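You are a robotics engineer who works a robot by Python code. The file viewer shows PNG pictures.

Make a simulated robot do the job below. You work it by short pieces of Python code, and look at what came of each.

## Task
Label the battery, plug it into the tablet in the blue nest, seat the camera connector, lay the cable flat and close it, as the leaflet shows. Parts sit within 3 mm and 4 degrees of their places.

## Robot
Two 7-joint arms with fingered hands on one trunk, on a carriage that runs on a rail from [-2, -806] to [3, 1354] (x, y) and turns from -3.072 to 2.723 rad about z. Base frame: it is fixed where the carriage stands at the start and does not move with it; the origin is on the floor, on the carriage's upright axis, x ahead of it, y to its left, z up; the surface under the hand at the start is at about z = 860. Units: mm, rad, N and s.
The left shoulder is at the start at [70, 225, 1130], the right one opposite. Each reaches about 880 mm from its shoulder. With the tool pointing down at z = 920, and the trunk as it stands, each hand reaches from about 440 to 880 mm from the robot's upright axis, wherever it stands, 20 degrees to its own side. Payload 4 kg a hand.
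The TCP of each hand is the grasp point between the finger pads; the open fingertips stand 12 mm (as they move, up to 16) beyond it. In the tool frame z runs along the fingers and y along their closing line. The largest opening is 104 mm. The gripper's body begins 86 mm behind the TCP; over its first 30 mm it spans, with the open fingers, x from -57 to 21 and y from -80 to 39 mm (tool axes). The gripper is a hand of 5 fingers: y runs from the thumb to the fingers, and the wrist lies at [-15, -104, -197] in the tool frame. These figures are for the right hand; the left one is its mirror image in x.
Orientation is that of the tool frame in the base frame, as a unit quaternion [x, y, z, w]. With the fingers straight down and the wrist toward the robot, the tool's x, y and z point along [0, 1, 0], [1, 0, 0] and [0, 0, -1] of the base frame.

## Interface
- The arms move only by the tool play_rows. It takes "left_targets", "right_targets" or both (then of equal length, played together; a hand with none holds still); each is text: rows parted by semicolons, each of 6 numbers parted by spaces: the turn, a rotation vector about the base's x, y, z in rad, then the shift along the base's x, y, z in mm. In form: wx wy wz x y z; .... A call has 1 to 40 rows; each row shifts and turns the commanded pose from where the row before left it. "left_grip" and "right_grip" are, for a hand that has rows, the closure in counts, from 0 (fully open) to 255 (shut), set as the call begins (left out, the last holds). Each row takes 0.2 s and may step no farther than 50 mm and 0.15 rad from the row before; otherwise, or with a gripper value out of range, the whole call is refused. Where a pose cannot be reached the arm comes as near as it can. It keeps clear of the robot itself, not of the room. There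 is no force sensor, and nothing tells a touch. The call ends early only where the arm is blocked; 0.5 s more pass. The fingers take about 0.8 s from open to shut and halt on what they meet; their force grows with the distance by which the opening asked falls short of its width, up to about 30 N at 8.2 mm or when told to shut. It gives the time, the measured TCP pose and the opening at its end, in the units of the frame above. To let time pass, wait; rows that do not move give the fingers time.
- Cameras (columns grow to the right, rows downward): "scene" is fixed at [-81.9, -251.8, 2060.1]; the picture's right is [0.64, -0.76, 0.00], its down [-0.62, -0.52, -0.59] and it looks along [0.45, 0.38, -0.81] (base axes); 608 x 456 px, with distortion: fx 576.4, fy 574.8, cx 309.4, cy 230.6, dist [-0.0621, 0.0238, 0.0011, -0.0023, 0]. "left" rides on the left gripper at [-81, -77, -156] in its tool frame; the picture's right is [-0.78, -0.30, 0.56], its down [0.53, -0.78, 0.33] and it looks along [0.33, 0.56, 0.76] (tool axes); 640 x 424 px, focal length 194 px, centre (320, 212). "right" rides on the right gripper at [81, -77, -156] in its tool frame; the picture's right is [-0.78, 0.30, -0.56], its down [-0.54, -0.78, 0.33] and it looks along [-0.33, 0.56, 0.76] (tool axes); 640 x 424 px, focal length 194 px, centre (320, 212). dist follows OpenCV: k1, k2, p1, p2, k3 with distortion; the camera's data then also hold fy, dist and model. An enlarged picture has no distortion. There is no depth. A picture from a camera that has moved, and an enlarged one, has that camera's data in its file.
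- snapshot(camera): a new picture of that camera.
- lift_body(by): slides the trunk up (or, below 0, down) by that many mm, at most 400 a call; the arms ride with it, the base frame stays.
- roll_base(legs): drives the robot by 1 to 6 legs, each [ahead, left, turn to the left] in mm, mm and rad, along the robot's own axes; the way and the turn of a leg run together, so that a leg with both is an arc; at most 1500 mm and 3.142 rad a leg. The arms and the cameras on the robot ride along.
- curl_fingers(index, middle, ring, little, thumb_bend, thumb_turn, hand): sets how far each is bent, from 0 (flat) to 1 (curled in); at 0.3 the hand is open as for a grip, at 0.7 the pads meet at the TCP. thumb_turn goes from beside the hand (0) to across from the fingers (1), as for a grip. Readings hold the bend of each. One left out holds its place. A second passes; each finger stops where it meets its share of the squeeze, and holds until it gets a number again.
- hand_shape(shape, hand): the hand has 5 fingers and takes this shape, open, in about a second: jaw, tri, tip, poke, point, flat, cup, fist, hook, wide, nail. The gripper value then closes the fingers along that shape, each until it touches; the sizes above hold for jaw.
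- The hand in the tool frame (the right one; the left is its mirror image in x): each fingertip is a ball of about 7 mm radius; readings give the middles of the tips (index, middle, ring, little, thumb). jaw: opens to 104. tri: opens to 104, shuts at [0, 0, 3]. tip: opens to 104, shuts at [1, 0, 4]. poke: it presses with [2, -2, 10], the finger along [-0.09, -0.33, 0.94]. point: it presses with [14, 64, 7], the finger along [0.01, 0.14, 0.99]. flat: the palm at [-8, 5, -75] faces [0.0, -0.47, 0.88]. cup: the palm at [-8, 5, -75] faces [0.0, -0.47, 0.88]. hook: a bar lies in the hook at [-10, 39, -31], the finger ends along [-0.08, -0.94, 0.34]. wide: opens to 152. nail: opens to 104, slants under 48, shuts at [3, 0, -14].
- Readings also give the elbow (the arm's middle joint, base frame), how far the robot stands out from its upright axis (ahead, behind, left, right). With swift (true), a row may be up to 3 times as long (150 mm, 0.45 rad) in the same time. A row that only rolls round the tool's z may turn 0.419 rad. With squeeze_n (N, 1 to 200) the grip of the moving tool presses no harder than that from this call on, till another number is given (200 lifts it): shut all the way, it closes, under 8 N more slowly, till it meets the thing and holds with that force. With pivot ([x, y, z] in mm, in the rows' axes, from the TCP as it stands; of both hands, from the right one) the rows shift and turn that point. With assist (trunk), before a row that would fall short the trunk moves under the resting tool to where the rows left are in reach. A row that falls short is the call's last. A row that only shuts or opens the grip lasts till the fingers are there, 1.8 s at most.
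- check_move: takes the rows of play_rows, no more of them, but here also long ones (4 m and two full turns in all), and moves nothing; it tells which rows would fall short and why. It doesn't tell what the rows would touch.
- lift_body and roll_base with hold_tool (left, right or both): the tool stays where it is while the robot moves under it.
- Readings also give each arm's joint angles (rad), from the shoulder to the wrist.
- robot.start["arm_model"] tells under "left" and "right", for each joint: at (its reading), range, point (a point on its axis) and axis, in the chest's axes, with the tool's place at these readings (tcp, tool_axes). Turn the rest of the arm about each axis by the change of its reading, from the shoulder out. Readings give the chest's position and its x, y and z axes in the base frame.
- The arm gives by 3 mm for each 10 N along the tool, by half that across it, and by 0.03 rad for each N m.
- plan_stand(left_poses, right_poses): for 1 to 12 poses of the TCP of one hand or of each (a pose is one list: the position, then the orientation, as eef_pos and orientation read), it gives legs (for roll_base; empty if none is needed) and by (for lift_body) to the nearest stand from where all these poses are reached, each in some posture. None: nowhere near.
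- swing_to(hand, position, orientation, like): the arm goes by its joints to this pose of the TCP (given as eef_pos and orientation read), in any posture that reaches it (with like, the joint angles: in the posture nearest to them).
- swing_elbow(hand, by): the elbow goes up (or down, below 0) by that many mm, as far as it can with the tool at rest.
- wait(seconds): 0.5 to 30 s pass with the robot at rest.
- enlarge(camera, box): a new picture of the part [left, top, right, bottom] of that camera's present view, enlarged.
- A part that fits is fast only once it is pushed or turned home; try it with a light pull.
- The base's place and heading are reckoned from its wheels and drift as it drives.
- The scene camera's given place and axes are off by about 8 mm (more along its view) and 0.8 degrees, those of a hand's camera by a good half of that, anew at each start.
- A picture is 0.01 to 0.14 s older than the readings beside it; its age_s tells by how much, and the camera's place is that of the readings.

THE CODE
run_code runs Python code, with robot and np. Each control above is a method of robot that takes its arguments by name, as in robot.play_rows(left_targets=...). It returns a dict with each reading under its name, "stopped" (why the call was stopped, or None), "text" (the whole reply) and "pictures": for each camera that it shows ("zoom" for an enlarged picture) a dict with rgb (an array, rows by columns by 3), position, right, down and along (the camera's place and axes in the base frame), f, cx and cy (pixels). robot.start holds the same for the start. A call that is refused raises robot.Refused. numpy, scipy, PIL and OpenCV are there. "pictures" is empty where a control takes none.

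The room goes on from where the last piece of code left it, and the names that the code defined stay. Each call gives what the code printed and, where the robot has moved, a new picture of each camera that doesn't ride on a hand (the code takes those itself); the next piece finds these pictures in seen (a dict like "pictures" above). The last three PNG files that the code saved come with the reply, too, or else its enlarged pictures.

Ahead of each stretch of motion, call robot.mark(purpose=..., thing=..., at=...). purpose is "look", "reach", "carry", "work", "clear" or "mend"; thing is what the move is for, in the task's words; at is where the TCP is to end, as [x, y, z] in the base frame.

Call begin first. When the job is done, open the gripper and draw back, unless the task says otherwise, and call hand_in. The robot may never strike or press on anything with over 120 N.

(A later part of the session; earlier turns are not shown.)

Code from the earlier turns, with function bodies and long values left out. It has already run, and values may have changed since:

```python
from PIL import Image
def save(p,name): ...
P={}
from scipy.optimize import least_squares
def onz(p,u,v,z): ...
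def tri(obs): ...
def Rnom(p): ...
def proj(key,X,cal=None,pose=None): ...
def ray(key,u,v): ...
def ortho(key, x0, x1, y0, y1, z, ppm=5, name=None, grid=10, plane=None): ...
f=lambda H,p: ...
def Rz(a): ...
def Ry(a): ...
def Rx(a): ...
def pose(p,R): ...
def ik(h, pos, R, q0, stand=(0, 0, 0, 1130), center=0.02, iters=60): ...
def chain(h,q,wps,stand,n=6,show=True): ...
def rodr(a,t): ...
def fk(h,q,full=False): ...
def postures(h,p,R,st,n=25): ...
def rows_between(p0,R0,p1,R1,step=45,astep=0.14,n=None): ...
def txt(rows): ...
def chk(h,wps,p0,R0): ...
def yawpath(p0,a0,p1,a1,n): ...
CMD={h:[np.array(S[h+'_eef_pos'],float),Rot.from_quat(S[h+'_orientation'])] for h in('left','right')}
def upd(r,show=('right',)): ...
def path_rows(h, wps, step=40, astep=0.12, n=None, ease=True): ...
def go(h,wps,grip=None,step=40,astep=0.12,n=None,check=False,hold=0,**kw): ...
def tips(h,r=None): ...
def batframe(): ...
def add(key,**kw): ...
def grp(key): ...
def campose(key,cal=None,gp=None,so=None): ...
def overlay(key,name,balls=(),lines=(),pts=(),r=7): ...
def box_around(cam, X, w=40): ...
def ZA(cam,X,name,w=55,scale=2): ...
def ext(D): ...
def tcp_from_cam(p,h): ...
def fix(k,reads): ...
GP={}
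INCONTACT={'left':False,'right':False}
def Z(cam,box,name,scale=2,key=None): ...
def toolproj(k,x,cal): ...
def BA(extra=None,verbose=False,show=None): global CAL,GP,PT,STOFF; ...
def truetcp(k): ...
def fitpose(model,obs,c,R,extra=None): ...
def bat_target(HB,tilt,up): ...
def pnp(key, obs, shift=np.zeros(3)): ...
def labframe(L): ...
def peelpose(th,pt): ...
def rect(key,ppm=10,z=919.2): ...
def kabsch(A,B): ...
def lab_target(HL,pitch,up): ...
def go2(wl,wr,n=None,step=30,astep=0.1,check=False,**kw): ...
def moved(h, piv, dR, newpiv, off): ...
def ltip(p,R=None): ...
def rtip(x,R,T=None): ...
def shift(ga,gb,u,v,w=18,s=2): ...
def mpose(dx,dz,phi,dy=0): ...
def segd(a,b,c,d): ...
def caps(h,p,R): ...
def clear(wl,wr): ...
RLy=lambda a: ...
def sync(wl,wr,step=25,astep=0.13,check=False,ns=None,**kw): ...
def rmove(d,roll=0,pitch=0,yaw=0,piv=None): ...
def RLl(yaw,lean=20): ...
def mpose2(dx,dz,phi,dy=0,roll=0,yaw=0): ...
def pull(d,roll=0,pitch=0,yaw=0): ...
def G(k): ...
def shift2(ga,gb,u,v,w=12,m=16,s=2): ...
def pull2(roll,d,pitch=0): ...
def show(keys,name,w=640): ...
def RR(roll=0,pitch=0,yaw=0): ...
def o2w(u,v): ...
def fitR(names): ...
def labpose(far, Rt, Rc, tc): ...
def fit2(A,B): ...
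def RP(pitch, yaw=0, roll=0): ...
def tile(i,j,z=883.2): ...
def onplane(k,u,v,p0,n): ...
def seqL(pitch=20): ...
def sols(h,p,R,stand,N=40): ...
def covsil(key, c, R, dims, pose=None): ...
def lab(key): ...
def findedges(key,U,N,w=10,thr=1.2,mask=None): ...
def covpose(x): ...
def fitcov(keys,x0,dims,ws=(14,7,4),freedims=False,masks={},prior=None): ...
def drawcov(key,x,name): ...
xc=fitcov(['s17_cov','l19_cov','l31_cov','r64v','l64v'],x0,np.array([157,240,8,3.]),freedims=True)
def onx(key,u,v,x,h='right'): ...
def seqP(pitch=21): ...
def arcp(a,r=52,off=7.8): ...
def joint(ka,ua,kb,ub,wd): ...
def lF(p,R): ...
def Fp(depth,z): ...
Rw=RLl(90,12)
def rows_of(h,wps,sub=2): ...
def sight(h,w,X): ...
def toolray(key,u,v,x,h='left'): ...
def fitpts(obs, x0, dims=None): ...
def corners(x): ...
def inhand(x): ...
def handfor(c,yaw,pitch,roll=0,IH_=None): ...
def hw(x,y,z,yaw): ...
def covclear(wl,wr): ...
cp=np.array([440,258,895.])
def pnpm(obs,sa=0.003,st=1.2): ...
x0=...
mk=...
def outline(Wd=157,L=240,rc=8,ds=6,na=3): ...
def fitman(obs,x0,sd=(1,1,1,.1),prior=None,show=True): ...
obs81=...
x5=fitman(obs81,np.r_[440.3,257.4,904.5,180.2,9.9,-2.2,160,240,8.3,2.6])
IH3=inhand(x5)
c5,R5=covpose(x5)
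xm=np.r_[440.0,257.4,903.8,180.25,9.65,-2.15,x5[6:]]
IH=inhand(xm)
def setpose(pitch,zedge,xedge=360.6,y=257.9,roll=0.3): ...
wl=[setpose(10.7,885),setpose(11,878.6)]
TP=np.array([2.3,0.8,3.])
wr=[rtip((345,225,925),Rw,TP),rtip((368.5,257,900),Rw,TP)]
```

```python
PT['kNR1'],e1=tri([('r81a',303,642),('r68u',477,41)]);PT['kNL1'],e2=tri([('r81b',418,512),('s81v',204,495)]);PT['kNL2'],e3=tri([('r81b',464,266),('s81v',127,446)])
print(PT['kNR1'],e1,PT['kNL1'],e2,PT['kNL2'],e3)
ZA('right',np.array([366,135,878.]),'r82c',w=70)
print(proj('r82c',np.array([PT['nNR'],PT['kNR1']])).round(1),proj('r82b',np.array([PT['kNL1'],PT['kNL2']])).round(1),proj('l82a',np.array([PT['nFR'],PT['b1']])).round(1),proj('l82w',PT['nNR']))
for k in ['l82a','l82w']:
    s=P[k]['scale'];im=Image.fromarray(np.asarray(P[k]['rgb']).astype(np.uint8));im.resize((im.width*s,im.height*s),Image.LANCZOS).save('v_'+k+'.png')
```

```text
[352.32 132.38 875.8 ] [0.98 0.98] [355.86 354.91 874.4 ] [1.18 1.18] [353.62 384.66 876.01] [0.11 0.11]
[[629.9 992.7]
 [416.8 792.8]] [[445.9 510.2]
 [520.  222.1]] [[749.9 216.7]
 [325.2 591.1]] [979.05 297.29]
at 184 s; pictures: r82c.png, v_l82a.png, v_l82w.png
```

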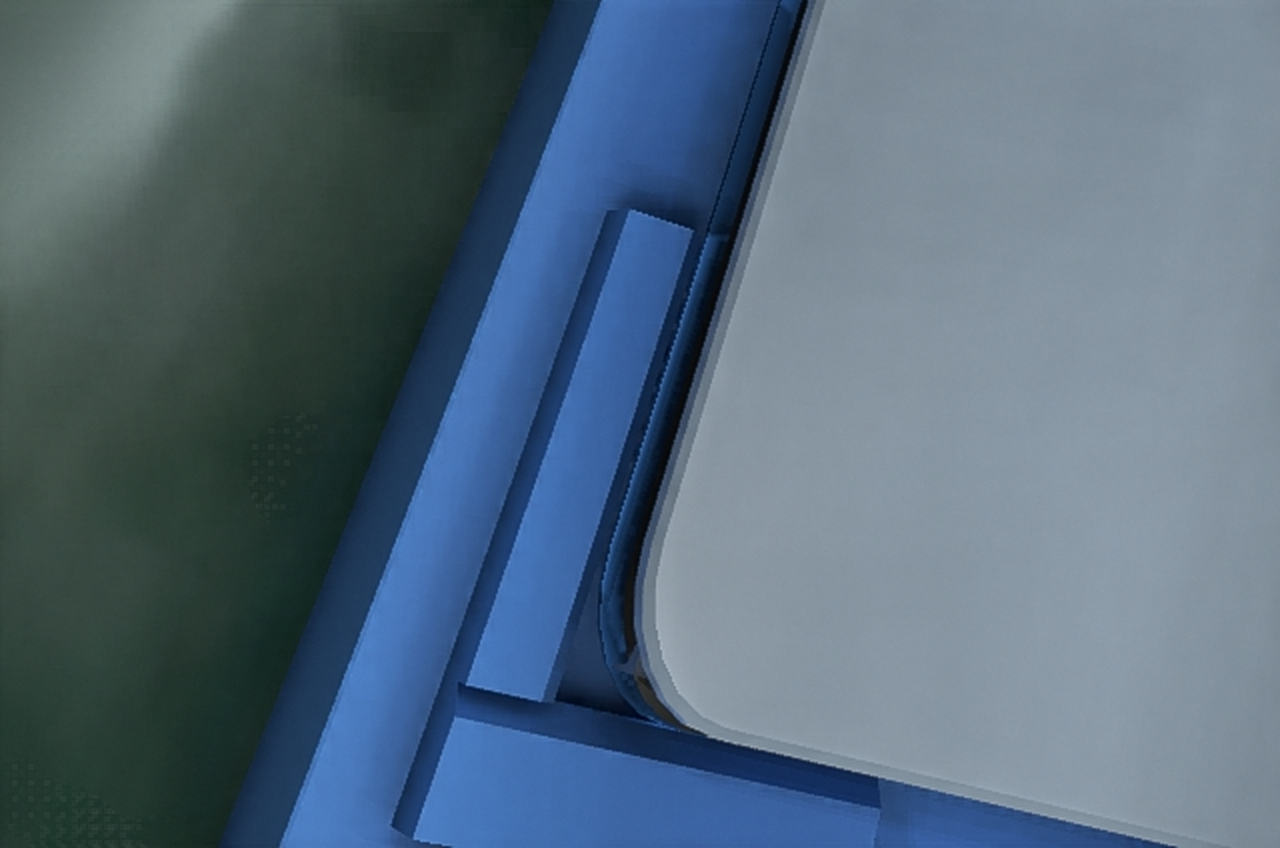

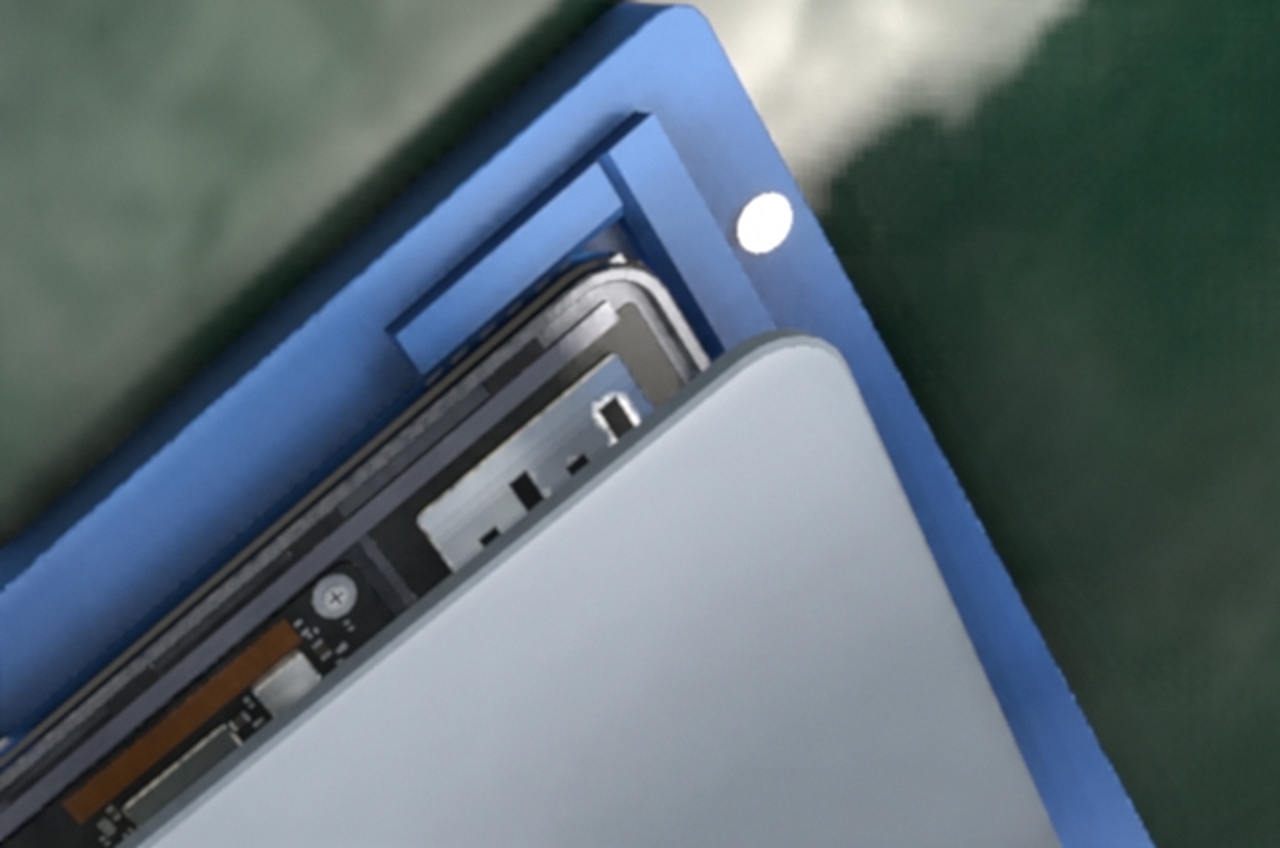

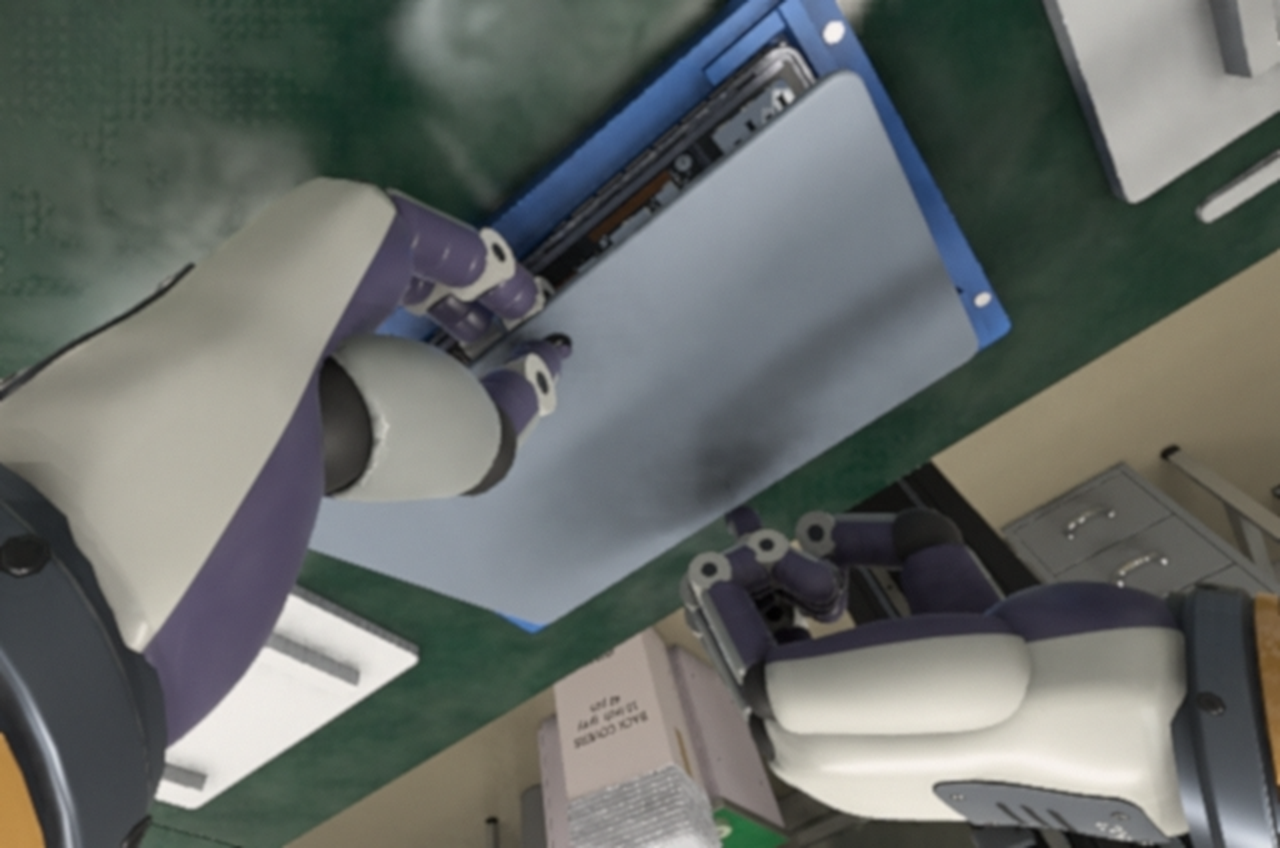

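```python
pnpm([('l82a','nFR',765,223),('l82a','b1',335,597),('l82w','nNR',982,299)])
PT['kNR1']=onz('r81a',303,642,876.3);PT['kNL2']=onz('r81b',464,266,876.3);PT['kNL1']=onz('r81b',418,512,876.3);PT['kNR2']=onz('r81a',415,60,876.3)
print(PT['kNR1'],PT['kNR2'],PT['kNL1'],PT['kNL2'])
pnpm([('r82c','kNR1',413,840),('r82c','kNR2',629,208),('r82b','kNL2',515,219),('r82b','kNL1',420,499)])
obs82={'r82a':[(592,0),(530,200),(474,400),(462,500),(476,590),(530,663),(700,719),(1000,790),(1200,836)],
 'r82b':[(594,366),(560,468),(500,665),(445,840),(650,319),(720,333),(900,431),(1200,596)],
 'l82a':[(450,573),(700,375),(200,782),(785,333),(850,372),(900,482),(1000,705)],
 's82v':[(400,166),(300,283),(200,392),(600,145),(900,357),(1060,467),(860,745),(800,823),(300,565),(400,643),(650,832)]}
x6=fitman(obs82,np.r_[439.1,257.9,894,180,11,0,160.3,239.6,8.3,2.6],sd=(.4,.4,.5,.1))
c6,R6=covpose(x6);print(corners(x6),'near edge',c6+R6.apply([80.15,0,0]))
drawcov('s82v',x6,'d1')
```

```text
l82a res mm [0.33 0.18 0.12] [0.06 0.   0.06] [ 1.21  0.48 -0.49]
[352.39 131.28 876.3 ] [352.45 163.98 876.3 ] [353.35 351.93 876.3 ] [353.31 384.15 876.3 ]
r82c res mm [0.11 0.05 0.04 0.07] [ 0.06  0.02 -0.13] [-0.09  0.69 -0.7 ]
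[438.79 257.95 894.74 179.7    9.73   0.65 160.73 239.52   8.31   2.65]
  r82a [ 0.  -0.   0.4  0.2 -0.1  0.1  0.1  0.2  0.3]
  r82b [ 0.2  0.1  0.1  0.   0.1  0.  -0.1 -0.3]
  l82a [-0.6 -0.5  0.5 -0.3 -0.4 -0.5 -0.3]
  s82v [-2.3  0.3  1.1  0.4  0.6 -0.1  0.3 -1.2 -3.9 -4.  -2.7]
[[516.5 375.5 906.6]
 [514.8 139.6 909.2]
 [362.8 376.3 880.2]
 [361.1 140.4 882.9]] near edge [359.79 258.37 881.2 ]
at 184 s; pictures: d1.png
```

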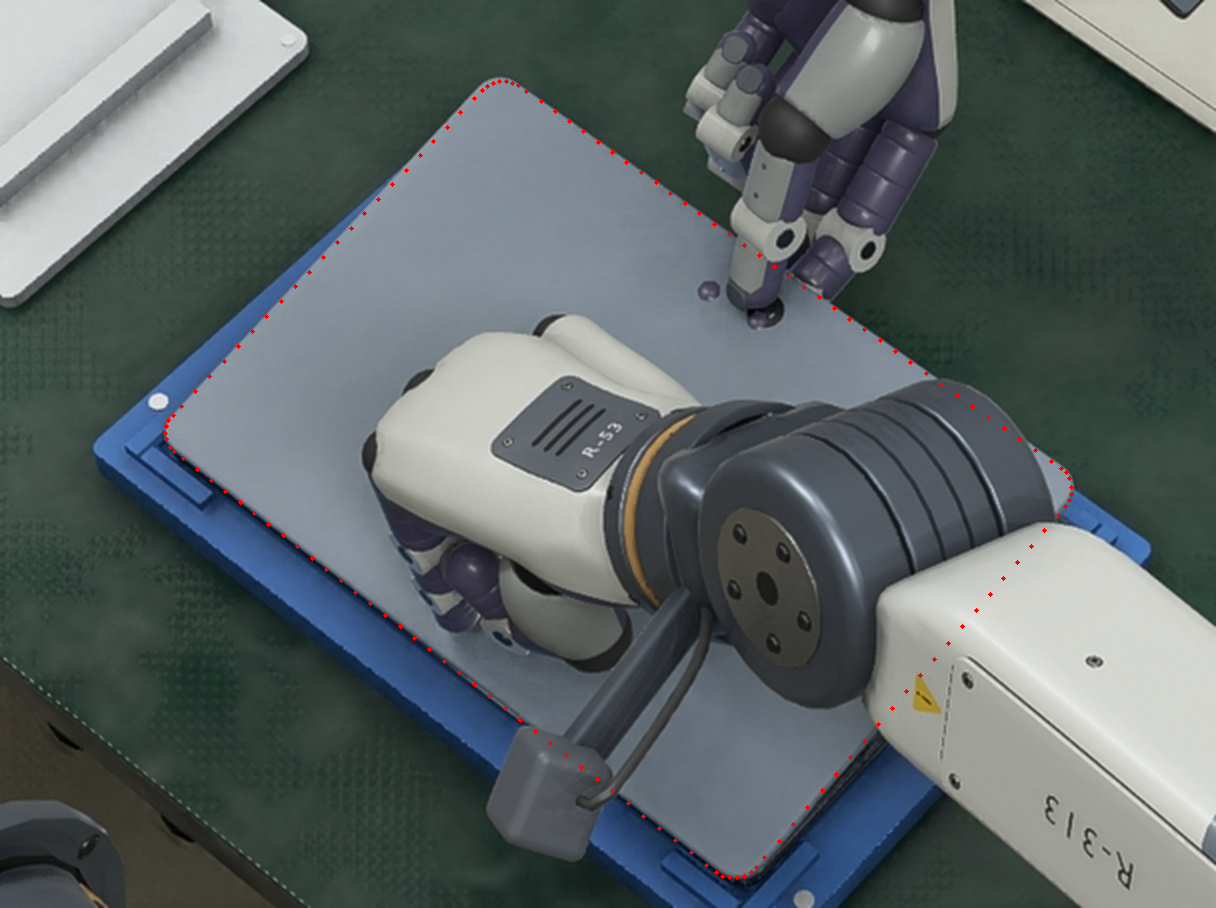

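```python
offR=np.array([-1,-1.3,0.8])
w=rtip((369.5,257,887.3),Rw,TP)
robot.mark(purpose='work',thing='cover',at=[float(v) for v in w[0]])
r=go('right',[w],step=5);INCONTACT['right']=True
print(tips('right')[0])
ZA('right',np.array([366,365,882.]),'r83b',w=30);ZA('right',np.array([368,145,882.]),'r83a',w=45);ZA('right',np.array([364,258,884.]),'r83m',w=40)
```

```text
right t 184.7 pos [372.9 255.9 892.4] err [ 0.1  -0.99  3.13] rerr deg [ 0.29 -0.23 -0.02] gap 0.0 
  q [ 1.07  0.69 -1.72  1.96 -1.81  0.47  2.73] bend [0.71, 0.93, 0.95, 0.96, 1.0, 1.0] 
  tips [[2.2, -0.2, 3.2], [-8.6, -3.5, -47.4], [-24.9, -6.3, -55.6], [-37.5, -9.9, -61.1], [5.8, -3.6, -41.4]]
[370.71 256.39 889.22]
at 185 s; pictures: scene, r83b.png, r83a.png, r83m.png
```

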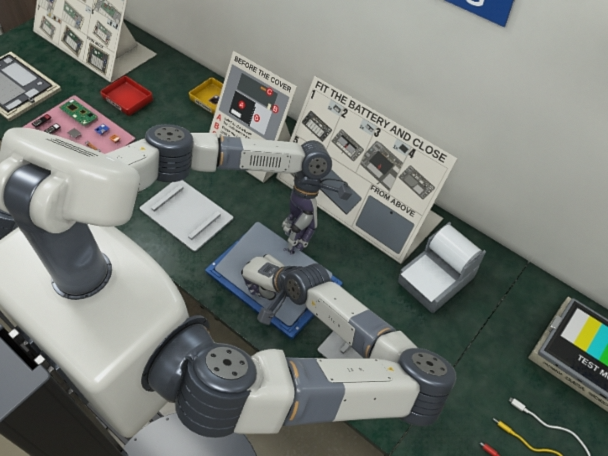

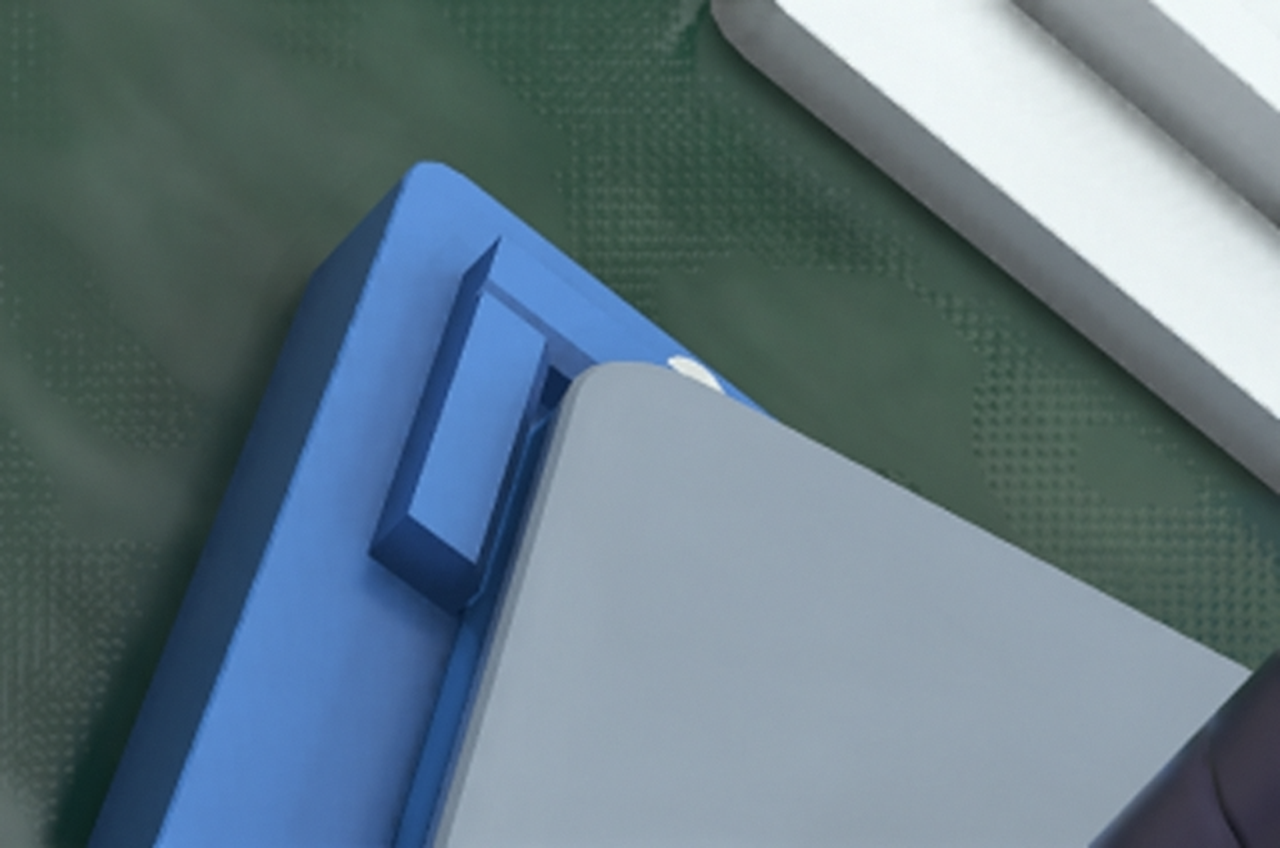

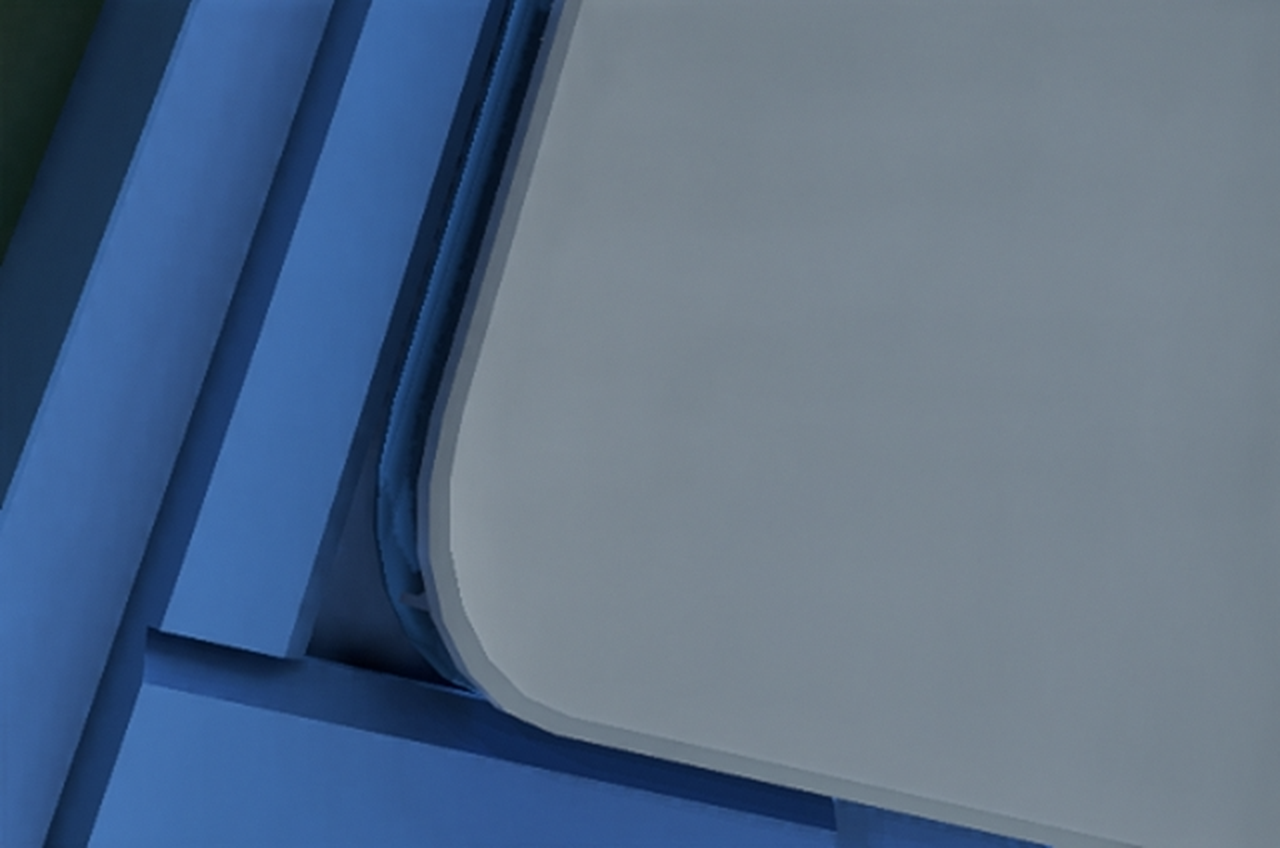

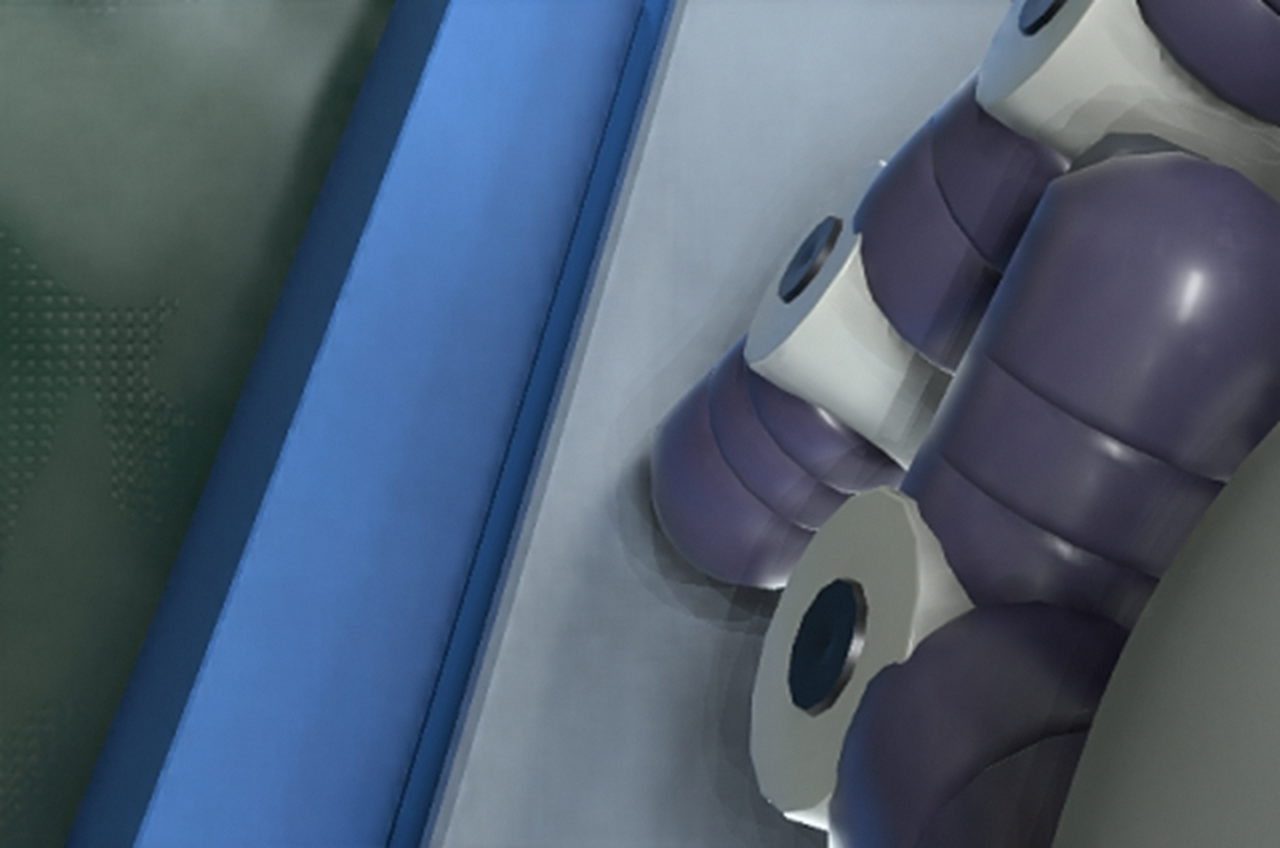

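```python
robot.mark(purpose='clear',thing='cover',at=[float(v) for v in CMD['left'][0]])
r=upd(robot.curl_fingers(thumb_bend=.58,hand='left'),('left','right'))
print(tips('left').round(1))
ZA('left',np.array([505,258,900.]),'l84e',w=70);ZA('right',np.array([368,145,882.]),'r84a',w=45);ZA('right',np.array([366,365,882.]),'r84b',w=30);ZA('scene',cp,'s84v',w=78)
ZA('left',np.array([505,258,900.]),'l84e',w=70)
```

```text
left t 186.0 pos [493.8 264.1 925. ] err [-2.29 -0.28  0.36] rerr deg [-0.09 -0.05  0.19] gap 32.1 
  q [ 1.23  0.13 -1.53  0.87  1.69 -1.65  0.67] bend [0.56, 0.58, 0.95, 0.96, 0.62, 1.0] 
  tips [[-9.6, 23.8, 5.7], [9.3, 20.9, 5.5], [24.4, -6.9, -55.1], [35.5, -7.6, -62.1], [1.6, -22.3, 3.8]]
right t 186.0 pos [372.5 256.2 892.6] err [-0.3  -0.69  3.33] rerr deg [ 0.29 -0.23 -0.02] gap 0.0 
  q [ 1.07  0.69 -1.72  1.96 -1.81  0.47  2.73] bend [0.71, 0.93, 0.95, 0.96, 1.0, 1.0] 
  tips [[2.2, -0.2, 3.2], [-8.6, -3.5, -47.4], [-24.9, -6.3, -55.6], [-37.5, -9.9, -61.1], [5.8, -3.6, -41.4]]
[[498.7 252.  902.2]
 [498.1 271.1 903. ]
 [541.2 290.  952.6]
 [547.5 301.3 955.1]
 [480.8 267.9 943.2]]
at 186 s; pictures: scene, r84b.png, s84v.png, l84e.png
```

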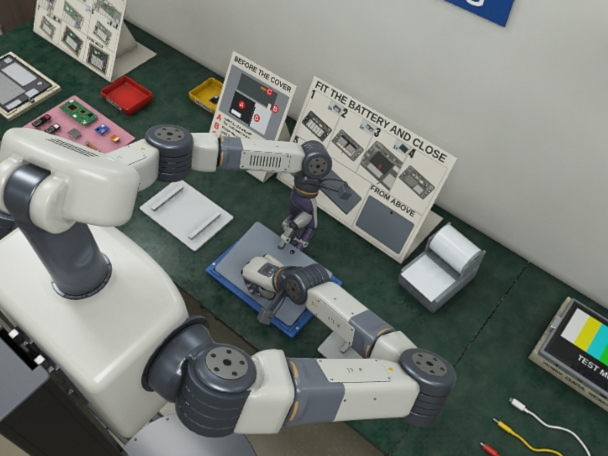

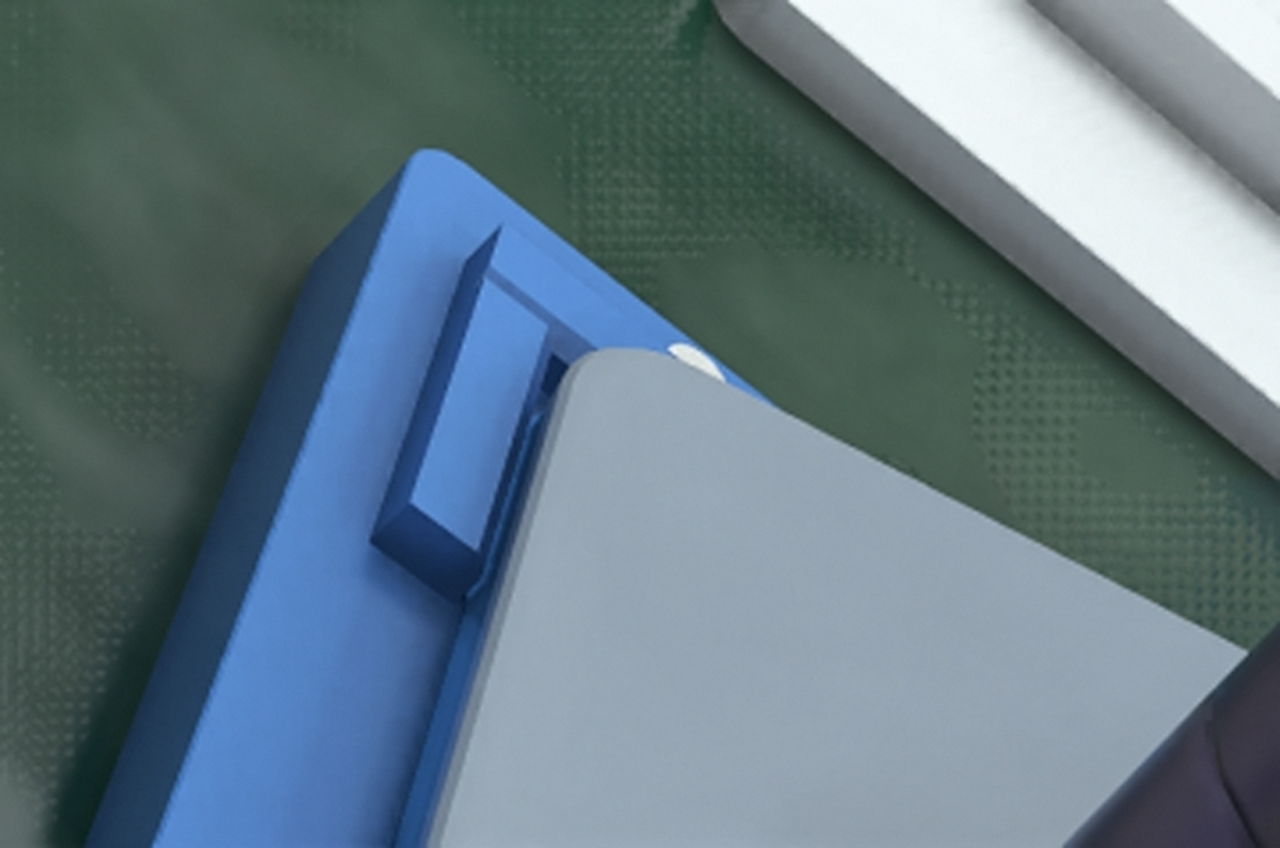

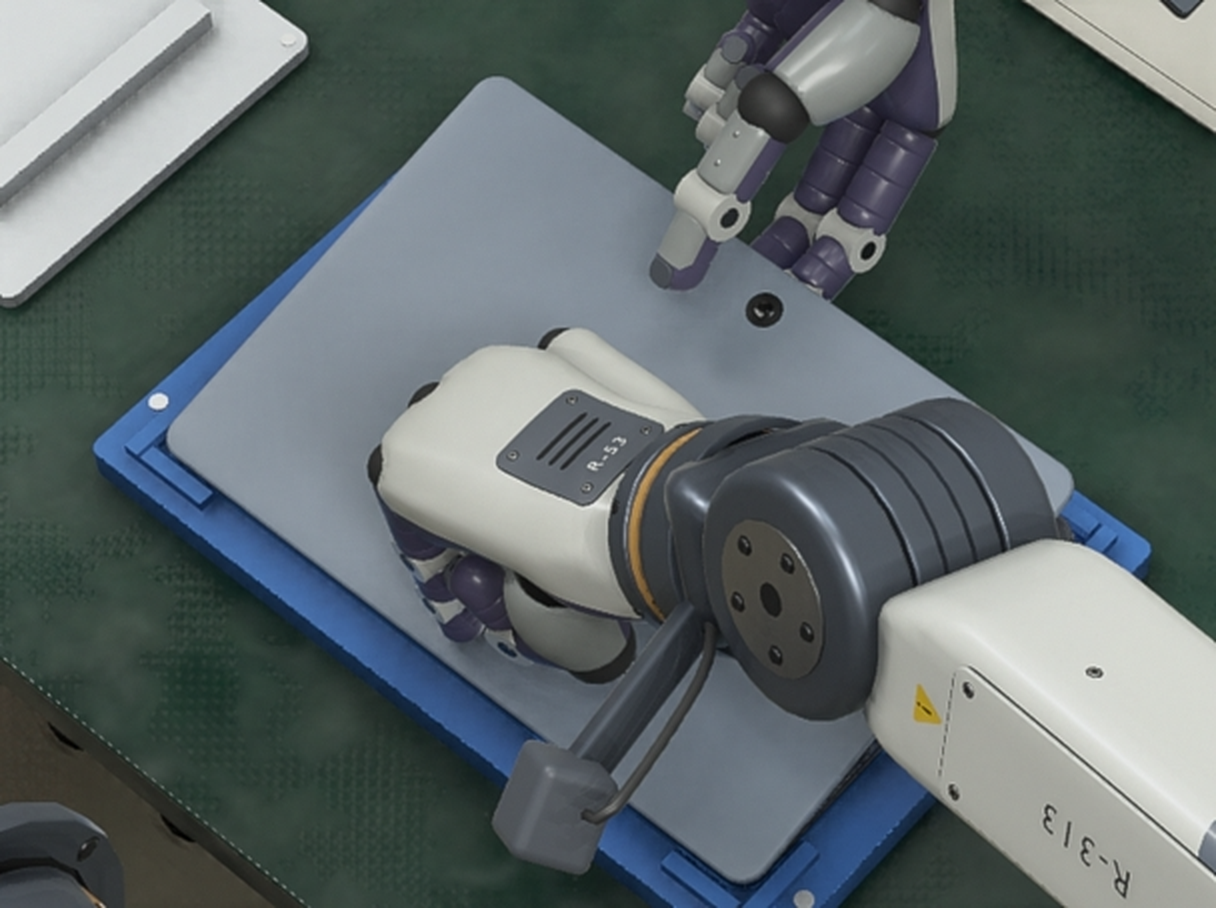

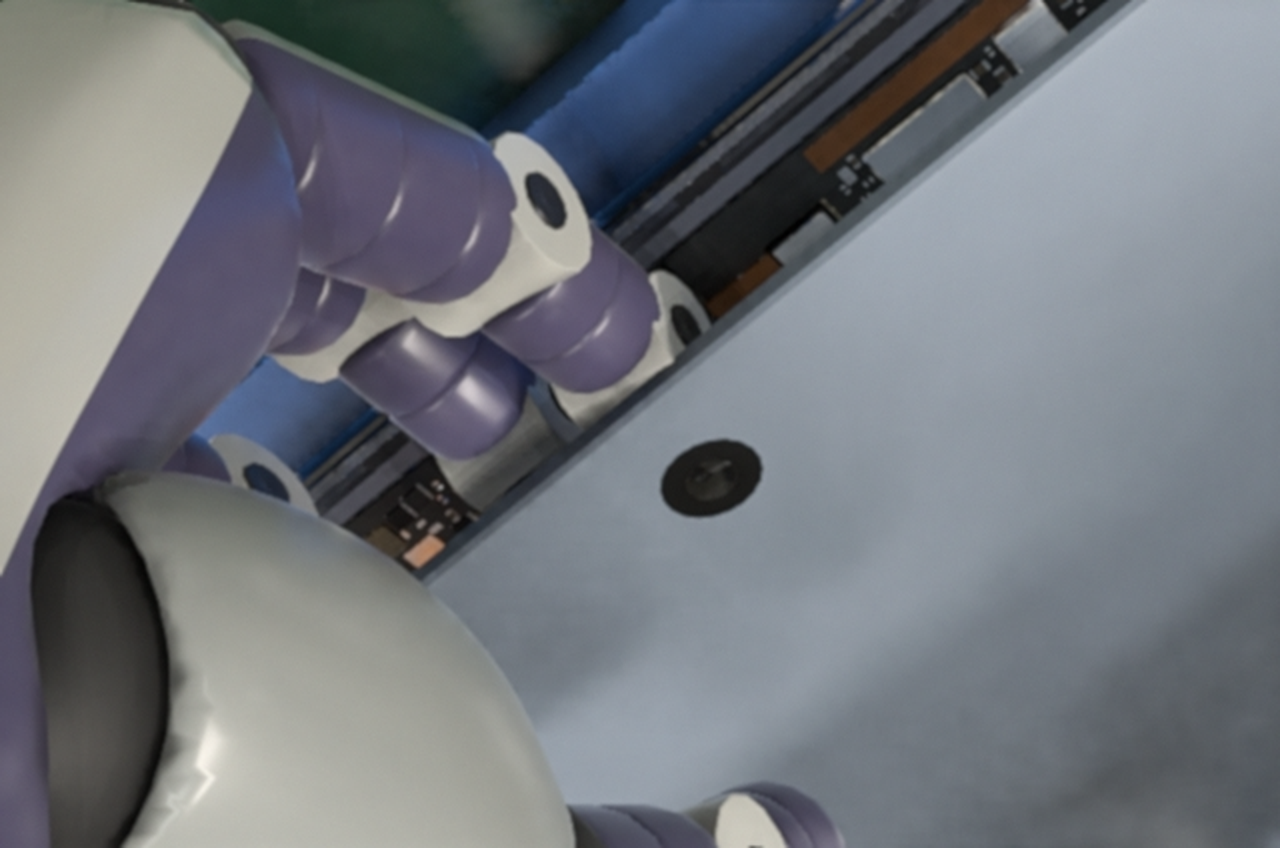

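```python
FT=np.array([0,22.3,5.6]);p0,Q0=CMD['left'];F0=p0+Q0.apply(FT);print(F0)
def ext(x,z,th):
    Q=Ry(-(th-26))*Q0;F=F0+[x-499.5,0,z-902.5];return (F-Q.apply(FT),Q)
print(np.degrees(np.arcsin(-Q0.apply([0,0,1])[2])))
st1=[ext(504,896.5,32),ext(512,890.8,41)]
st2=[ext(517.5,888.5,47),ext(522.5,887.2,50),ext(526.5,885,50),ext(529.5,883,50),ext(536,884,50)]
print(robot.check_move(left_targets=txt(rows_of('left',st1+st2,1)))['text'][:60])
robot.mark(purpose='carry',thing='cover',at=[float(v) for v in st2[-1][0]])
r=go('left',st1,step=6,astep=0.06)
print(tips('left').round(1),tips('right')[0])
ZA('right',np.array([366,365,882.]),'r85b',w=30);ZA('scene',cp,'s85v',w=78);ZA('left',np.array([515,240,890.]),'l85e',w=70)
```

```text
[500.65 262.02 902.23]
25.60102082981169
every row is in reach
left fingertips at the last pose, as n
left t 187.6 pos [504.  266.1 912.6] err [1.05 1.72 1.6 ] rerr deg [-0.28  0.16  0.12] gap 32.0 
  q [ 1.23  0.26 -1.55  1.17  1.52 -1.46  0.83] bend [0.56, 0.58, 0.95, 0.96, 0.62, 1.0] 
  tips [[-9.6, 23.8, 5.7], [9.3, 20.9, 5.5], [24.4, -6.9, -55.1], [35.5, -7.6, -62.1], [1.6, -22.3, 3.8]]
[[514.5 254.  891.8]
 [513.8 273.1 892.4]
 [542.8 292.1 951.3]
 [548.3 303.3 955.4]
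 [486.8 270.  926.8]] [369.91 255.8  889.17]
at 188 s; pictures: scene, r85b.png, s85v.png, l85e.png
```

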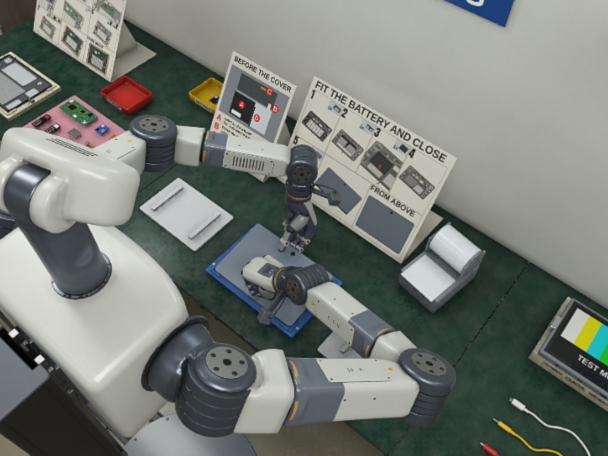

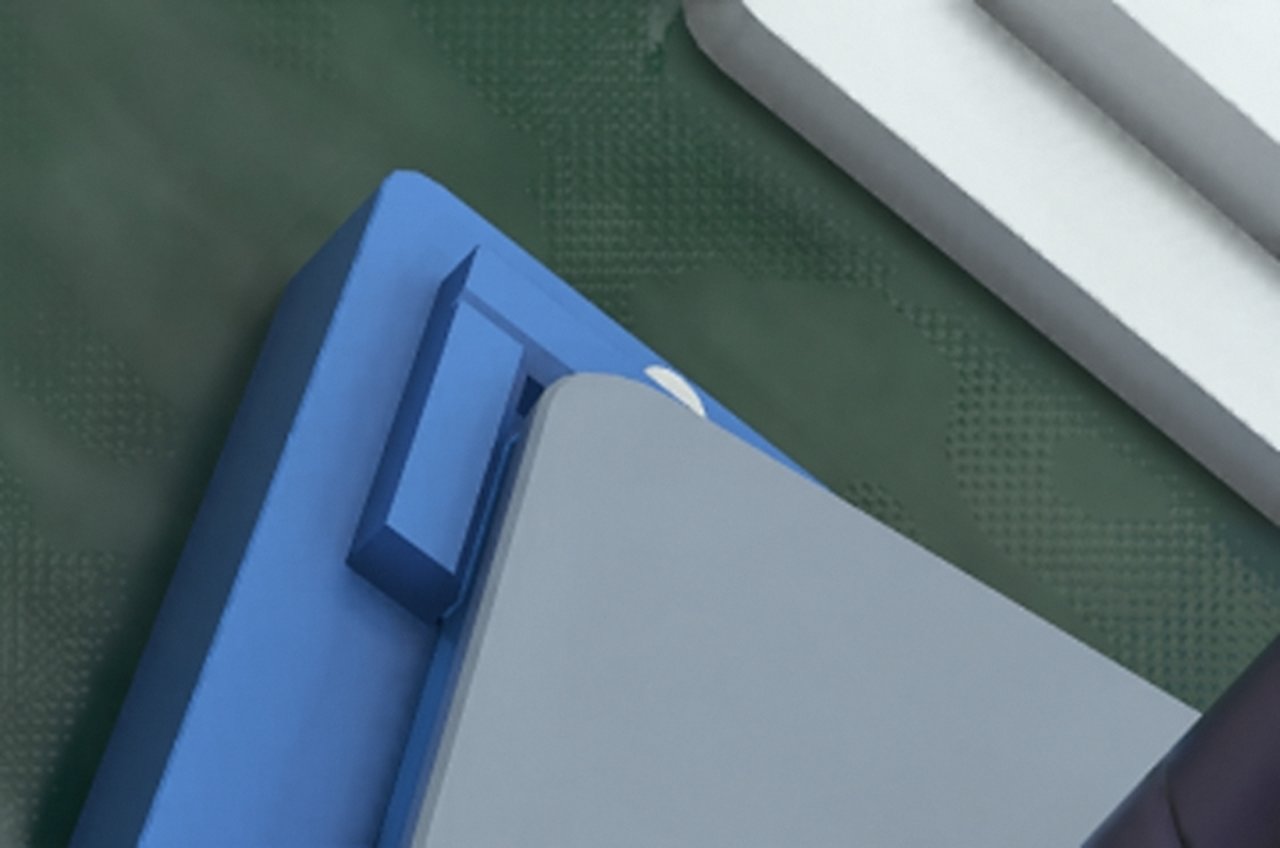

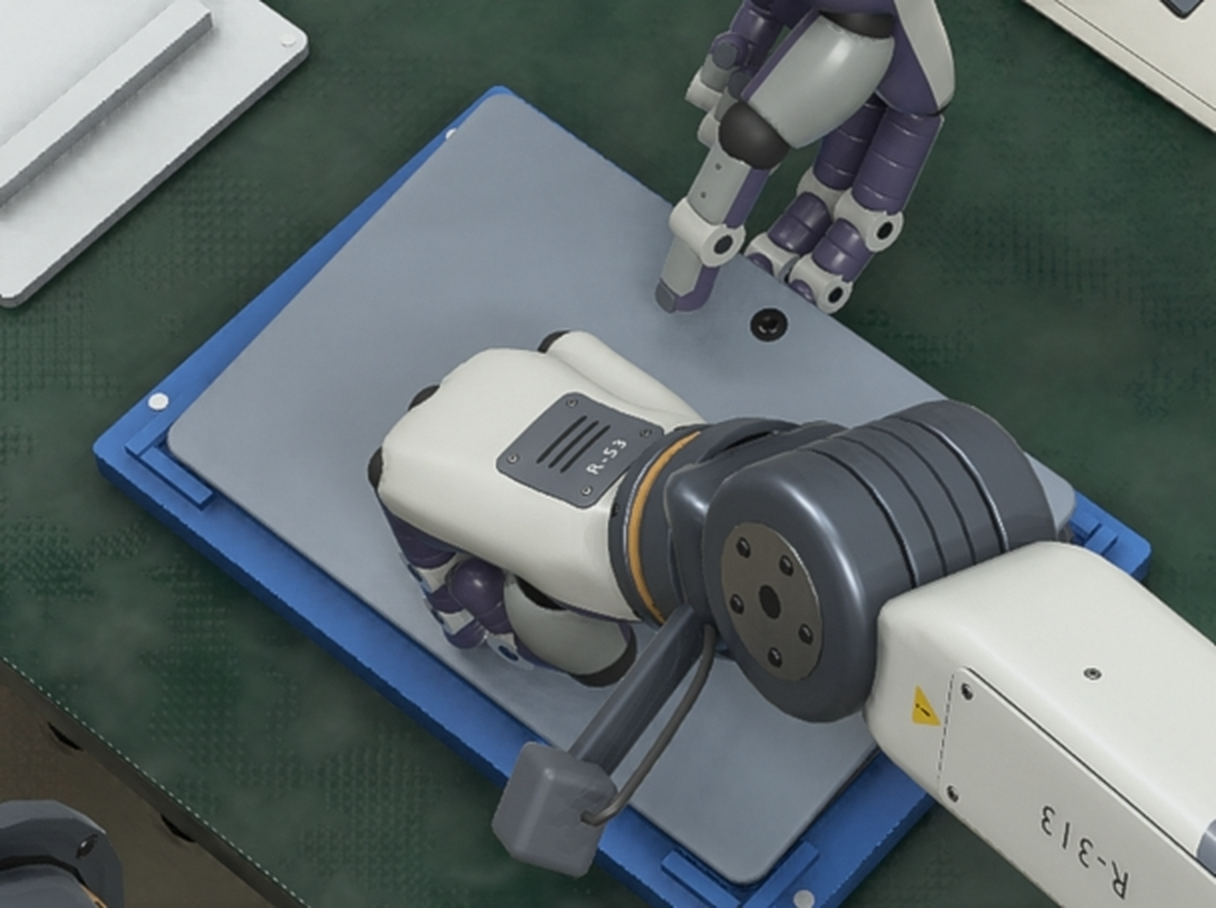

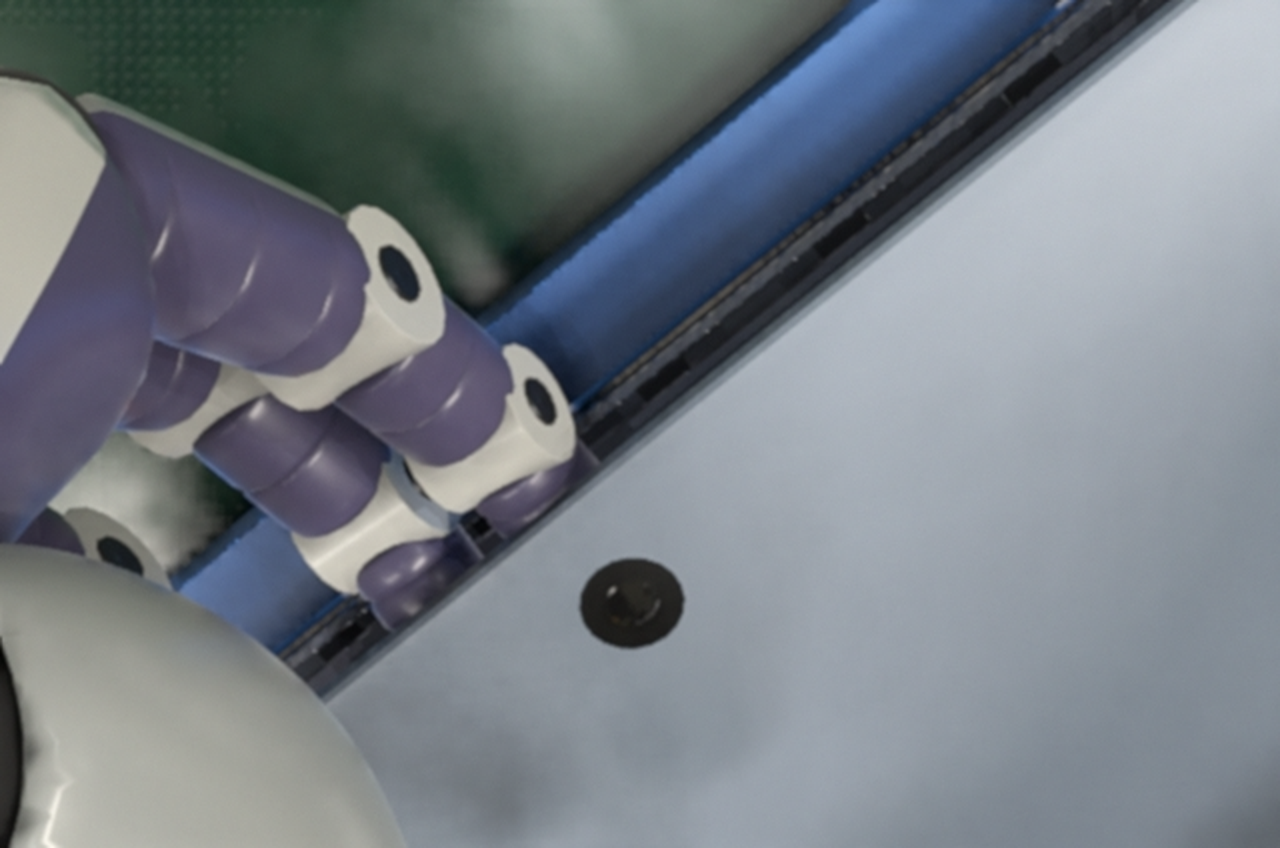

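```python
pr_,Rr_=CMD['right']
wr=[(pr_+[0,0,-d],Rr_) for d in (0.5,0.9,1.2,1.4,1.4)]
r=sync(st2,wr,step=4,astep=0.06)
print(tips('left').round(1),tips('right')[0])
ZA('right',np.array([366,365,882.]),'r86b',w=30);ZA('right',np.array([368,145,882.]),'r86a',w=45);ZA('left',np.array([512,150,878.]),'l86a',w=50);ZA('scene',cp,'s86v',w=78);ZA('left',np.array([515,240,885.]),'l86e',w=70);ZA('left',np.array([470,240,880.]),'l86w',w=220)
```

```text
left t 189.9 pos [522.8 266.1 905. ] err [-1.07  1.72  2.65] rerr deg [0.09 0.06 0.21] gap 34.1 
  q [ 1.25  0.28 -1.59  1.24  1.41 -1.35  0.89] bend [0.56, 0.58, 0.95, 0.96, 0.58, 1.0] 
  tips [[-9.6, 23.8, 5.7], [9.3, 20.9, 5.5], [24.4, -6.9, -55.1], [35.5, -7.6, -62.1], [1.2, -24.2, 3.2]]
right t 189.9 pos [371.3 256.4 891.4] err [-1.5  -0.49  3.53] rerr deg [ 0.17 -0.11 -0.01] gap 0.0 
  q [ 1.06  0.69 -1.72  1.95 -1.81  0.47  2.72] bend [0.71, 0.93, 0.95, 0.96, 1.0, 1.0] 
  tips [[1.6, 0.8, 3.6], [-8.6, -3.5, -47.4], [-24.9, -6.3, -55.6], [-37.5, -9.9, -61.1], [5.8, -3.6, -41.4]]
[[536.5 254.1 886. ]
 [535.7 273.2 886.6]
 [554.9 291.9 949.5]
 [559.7 303.1 954.5]
 [502.5 269.6 918.1]] [369.71 257.94 888.05]
at 190 s; pictures: scene, s86v.png, l86e.png, l86w.png
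```

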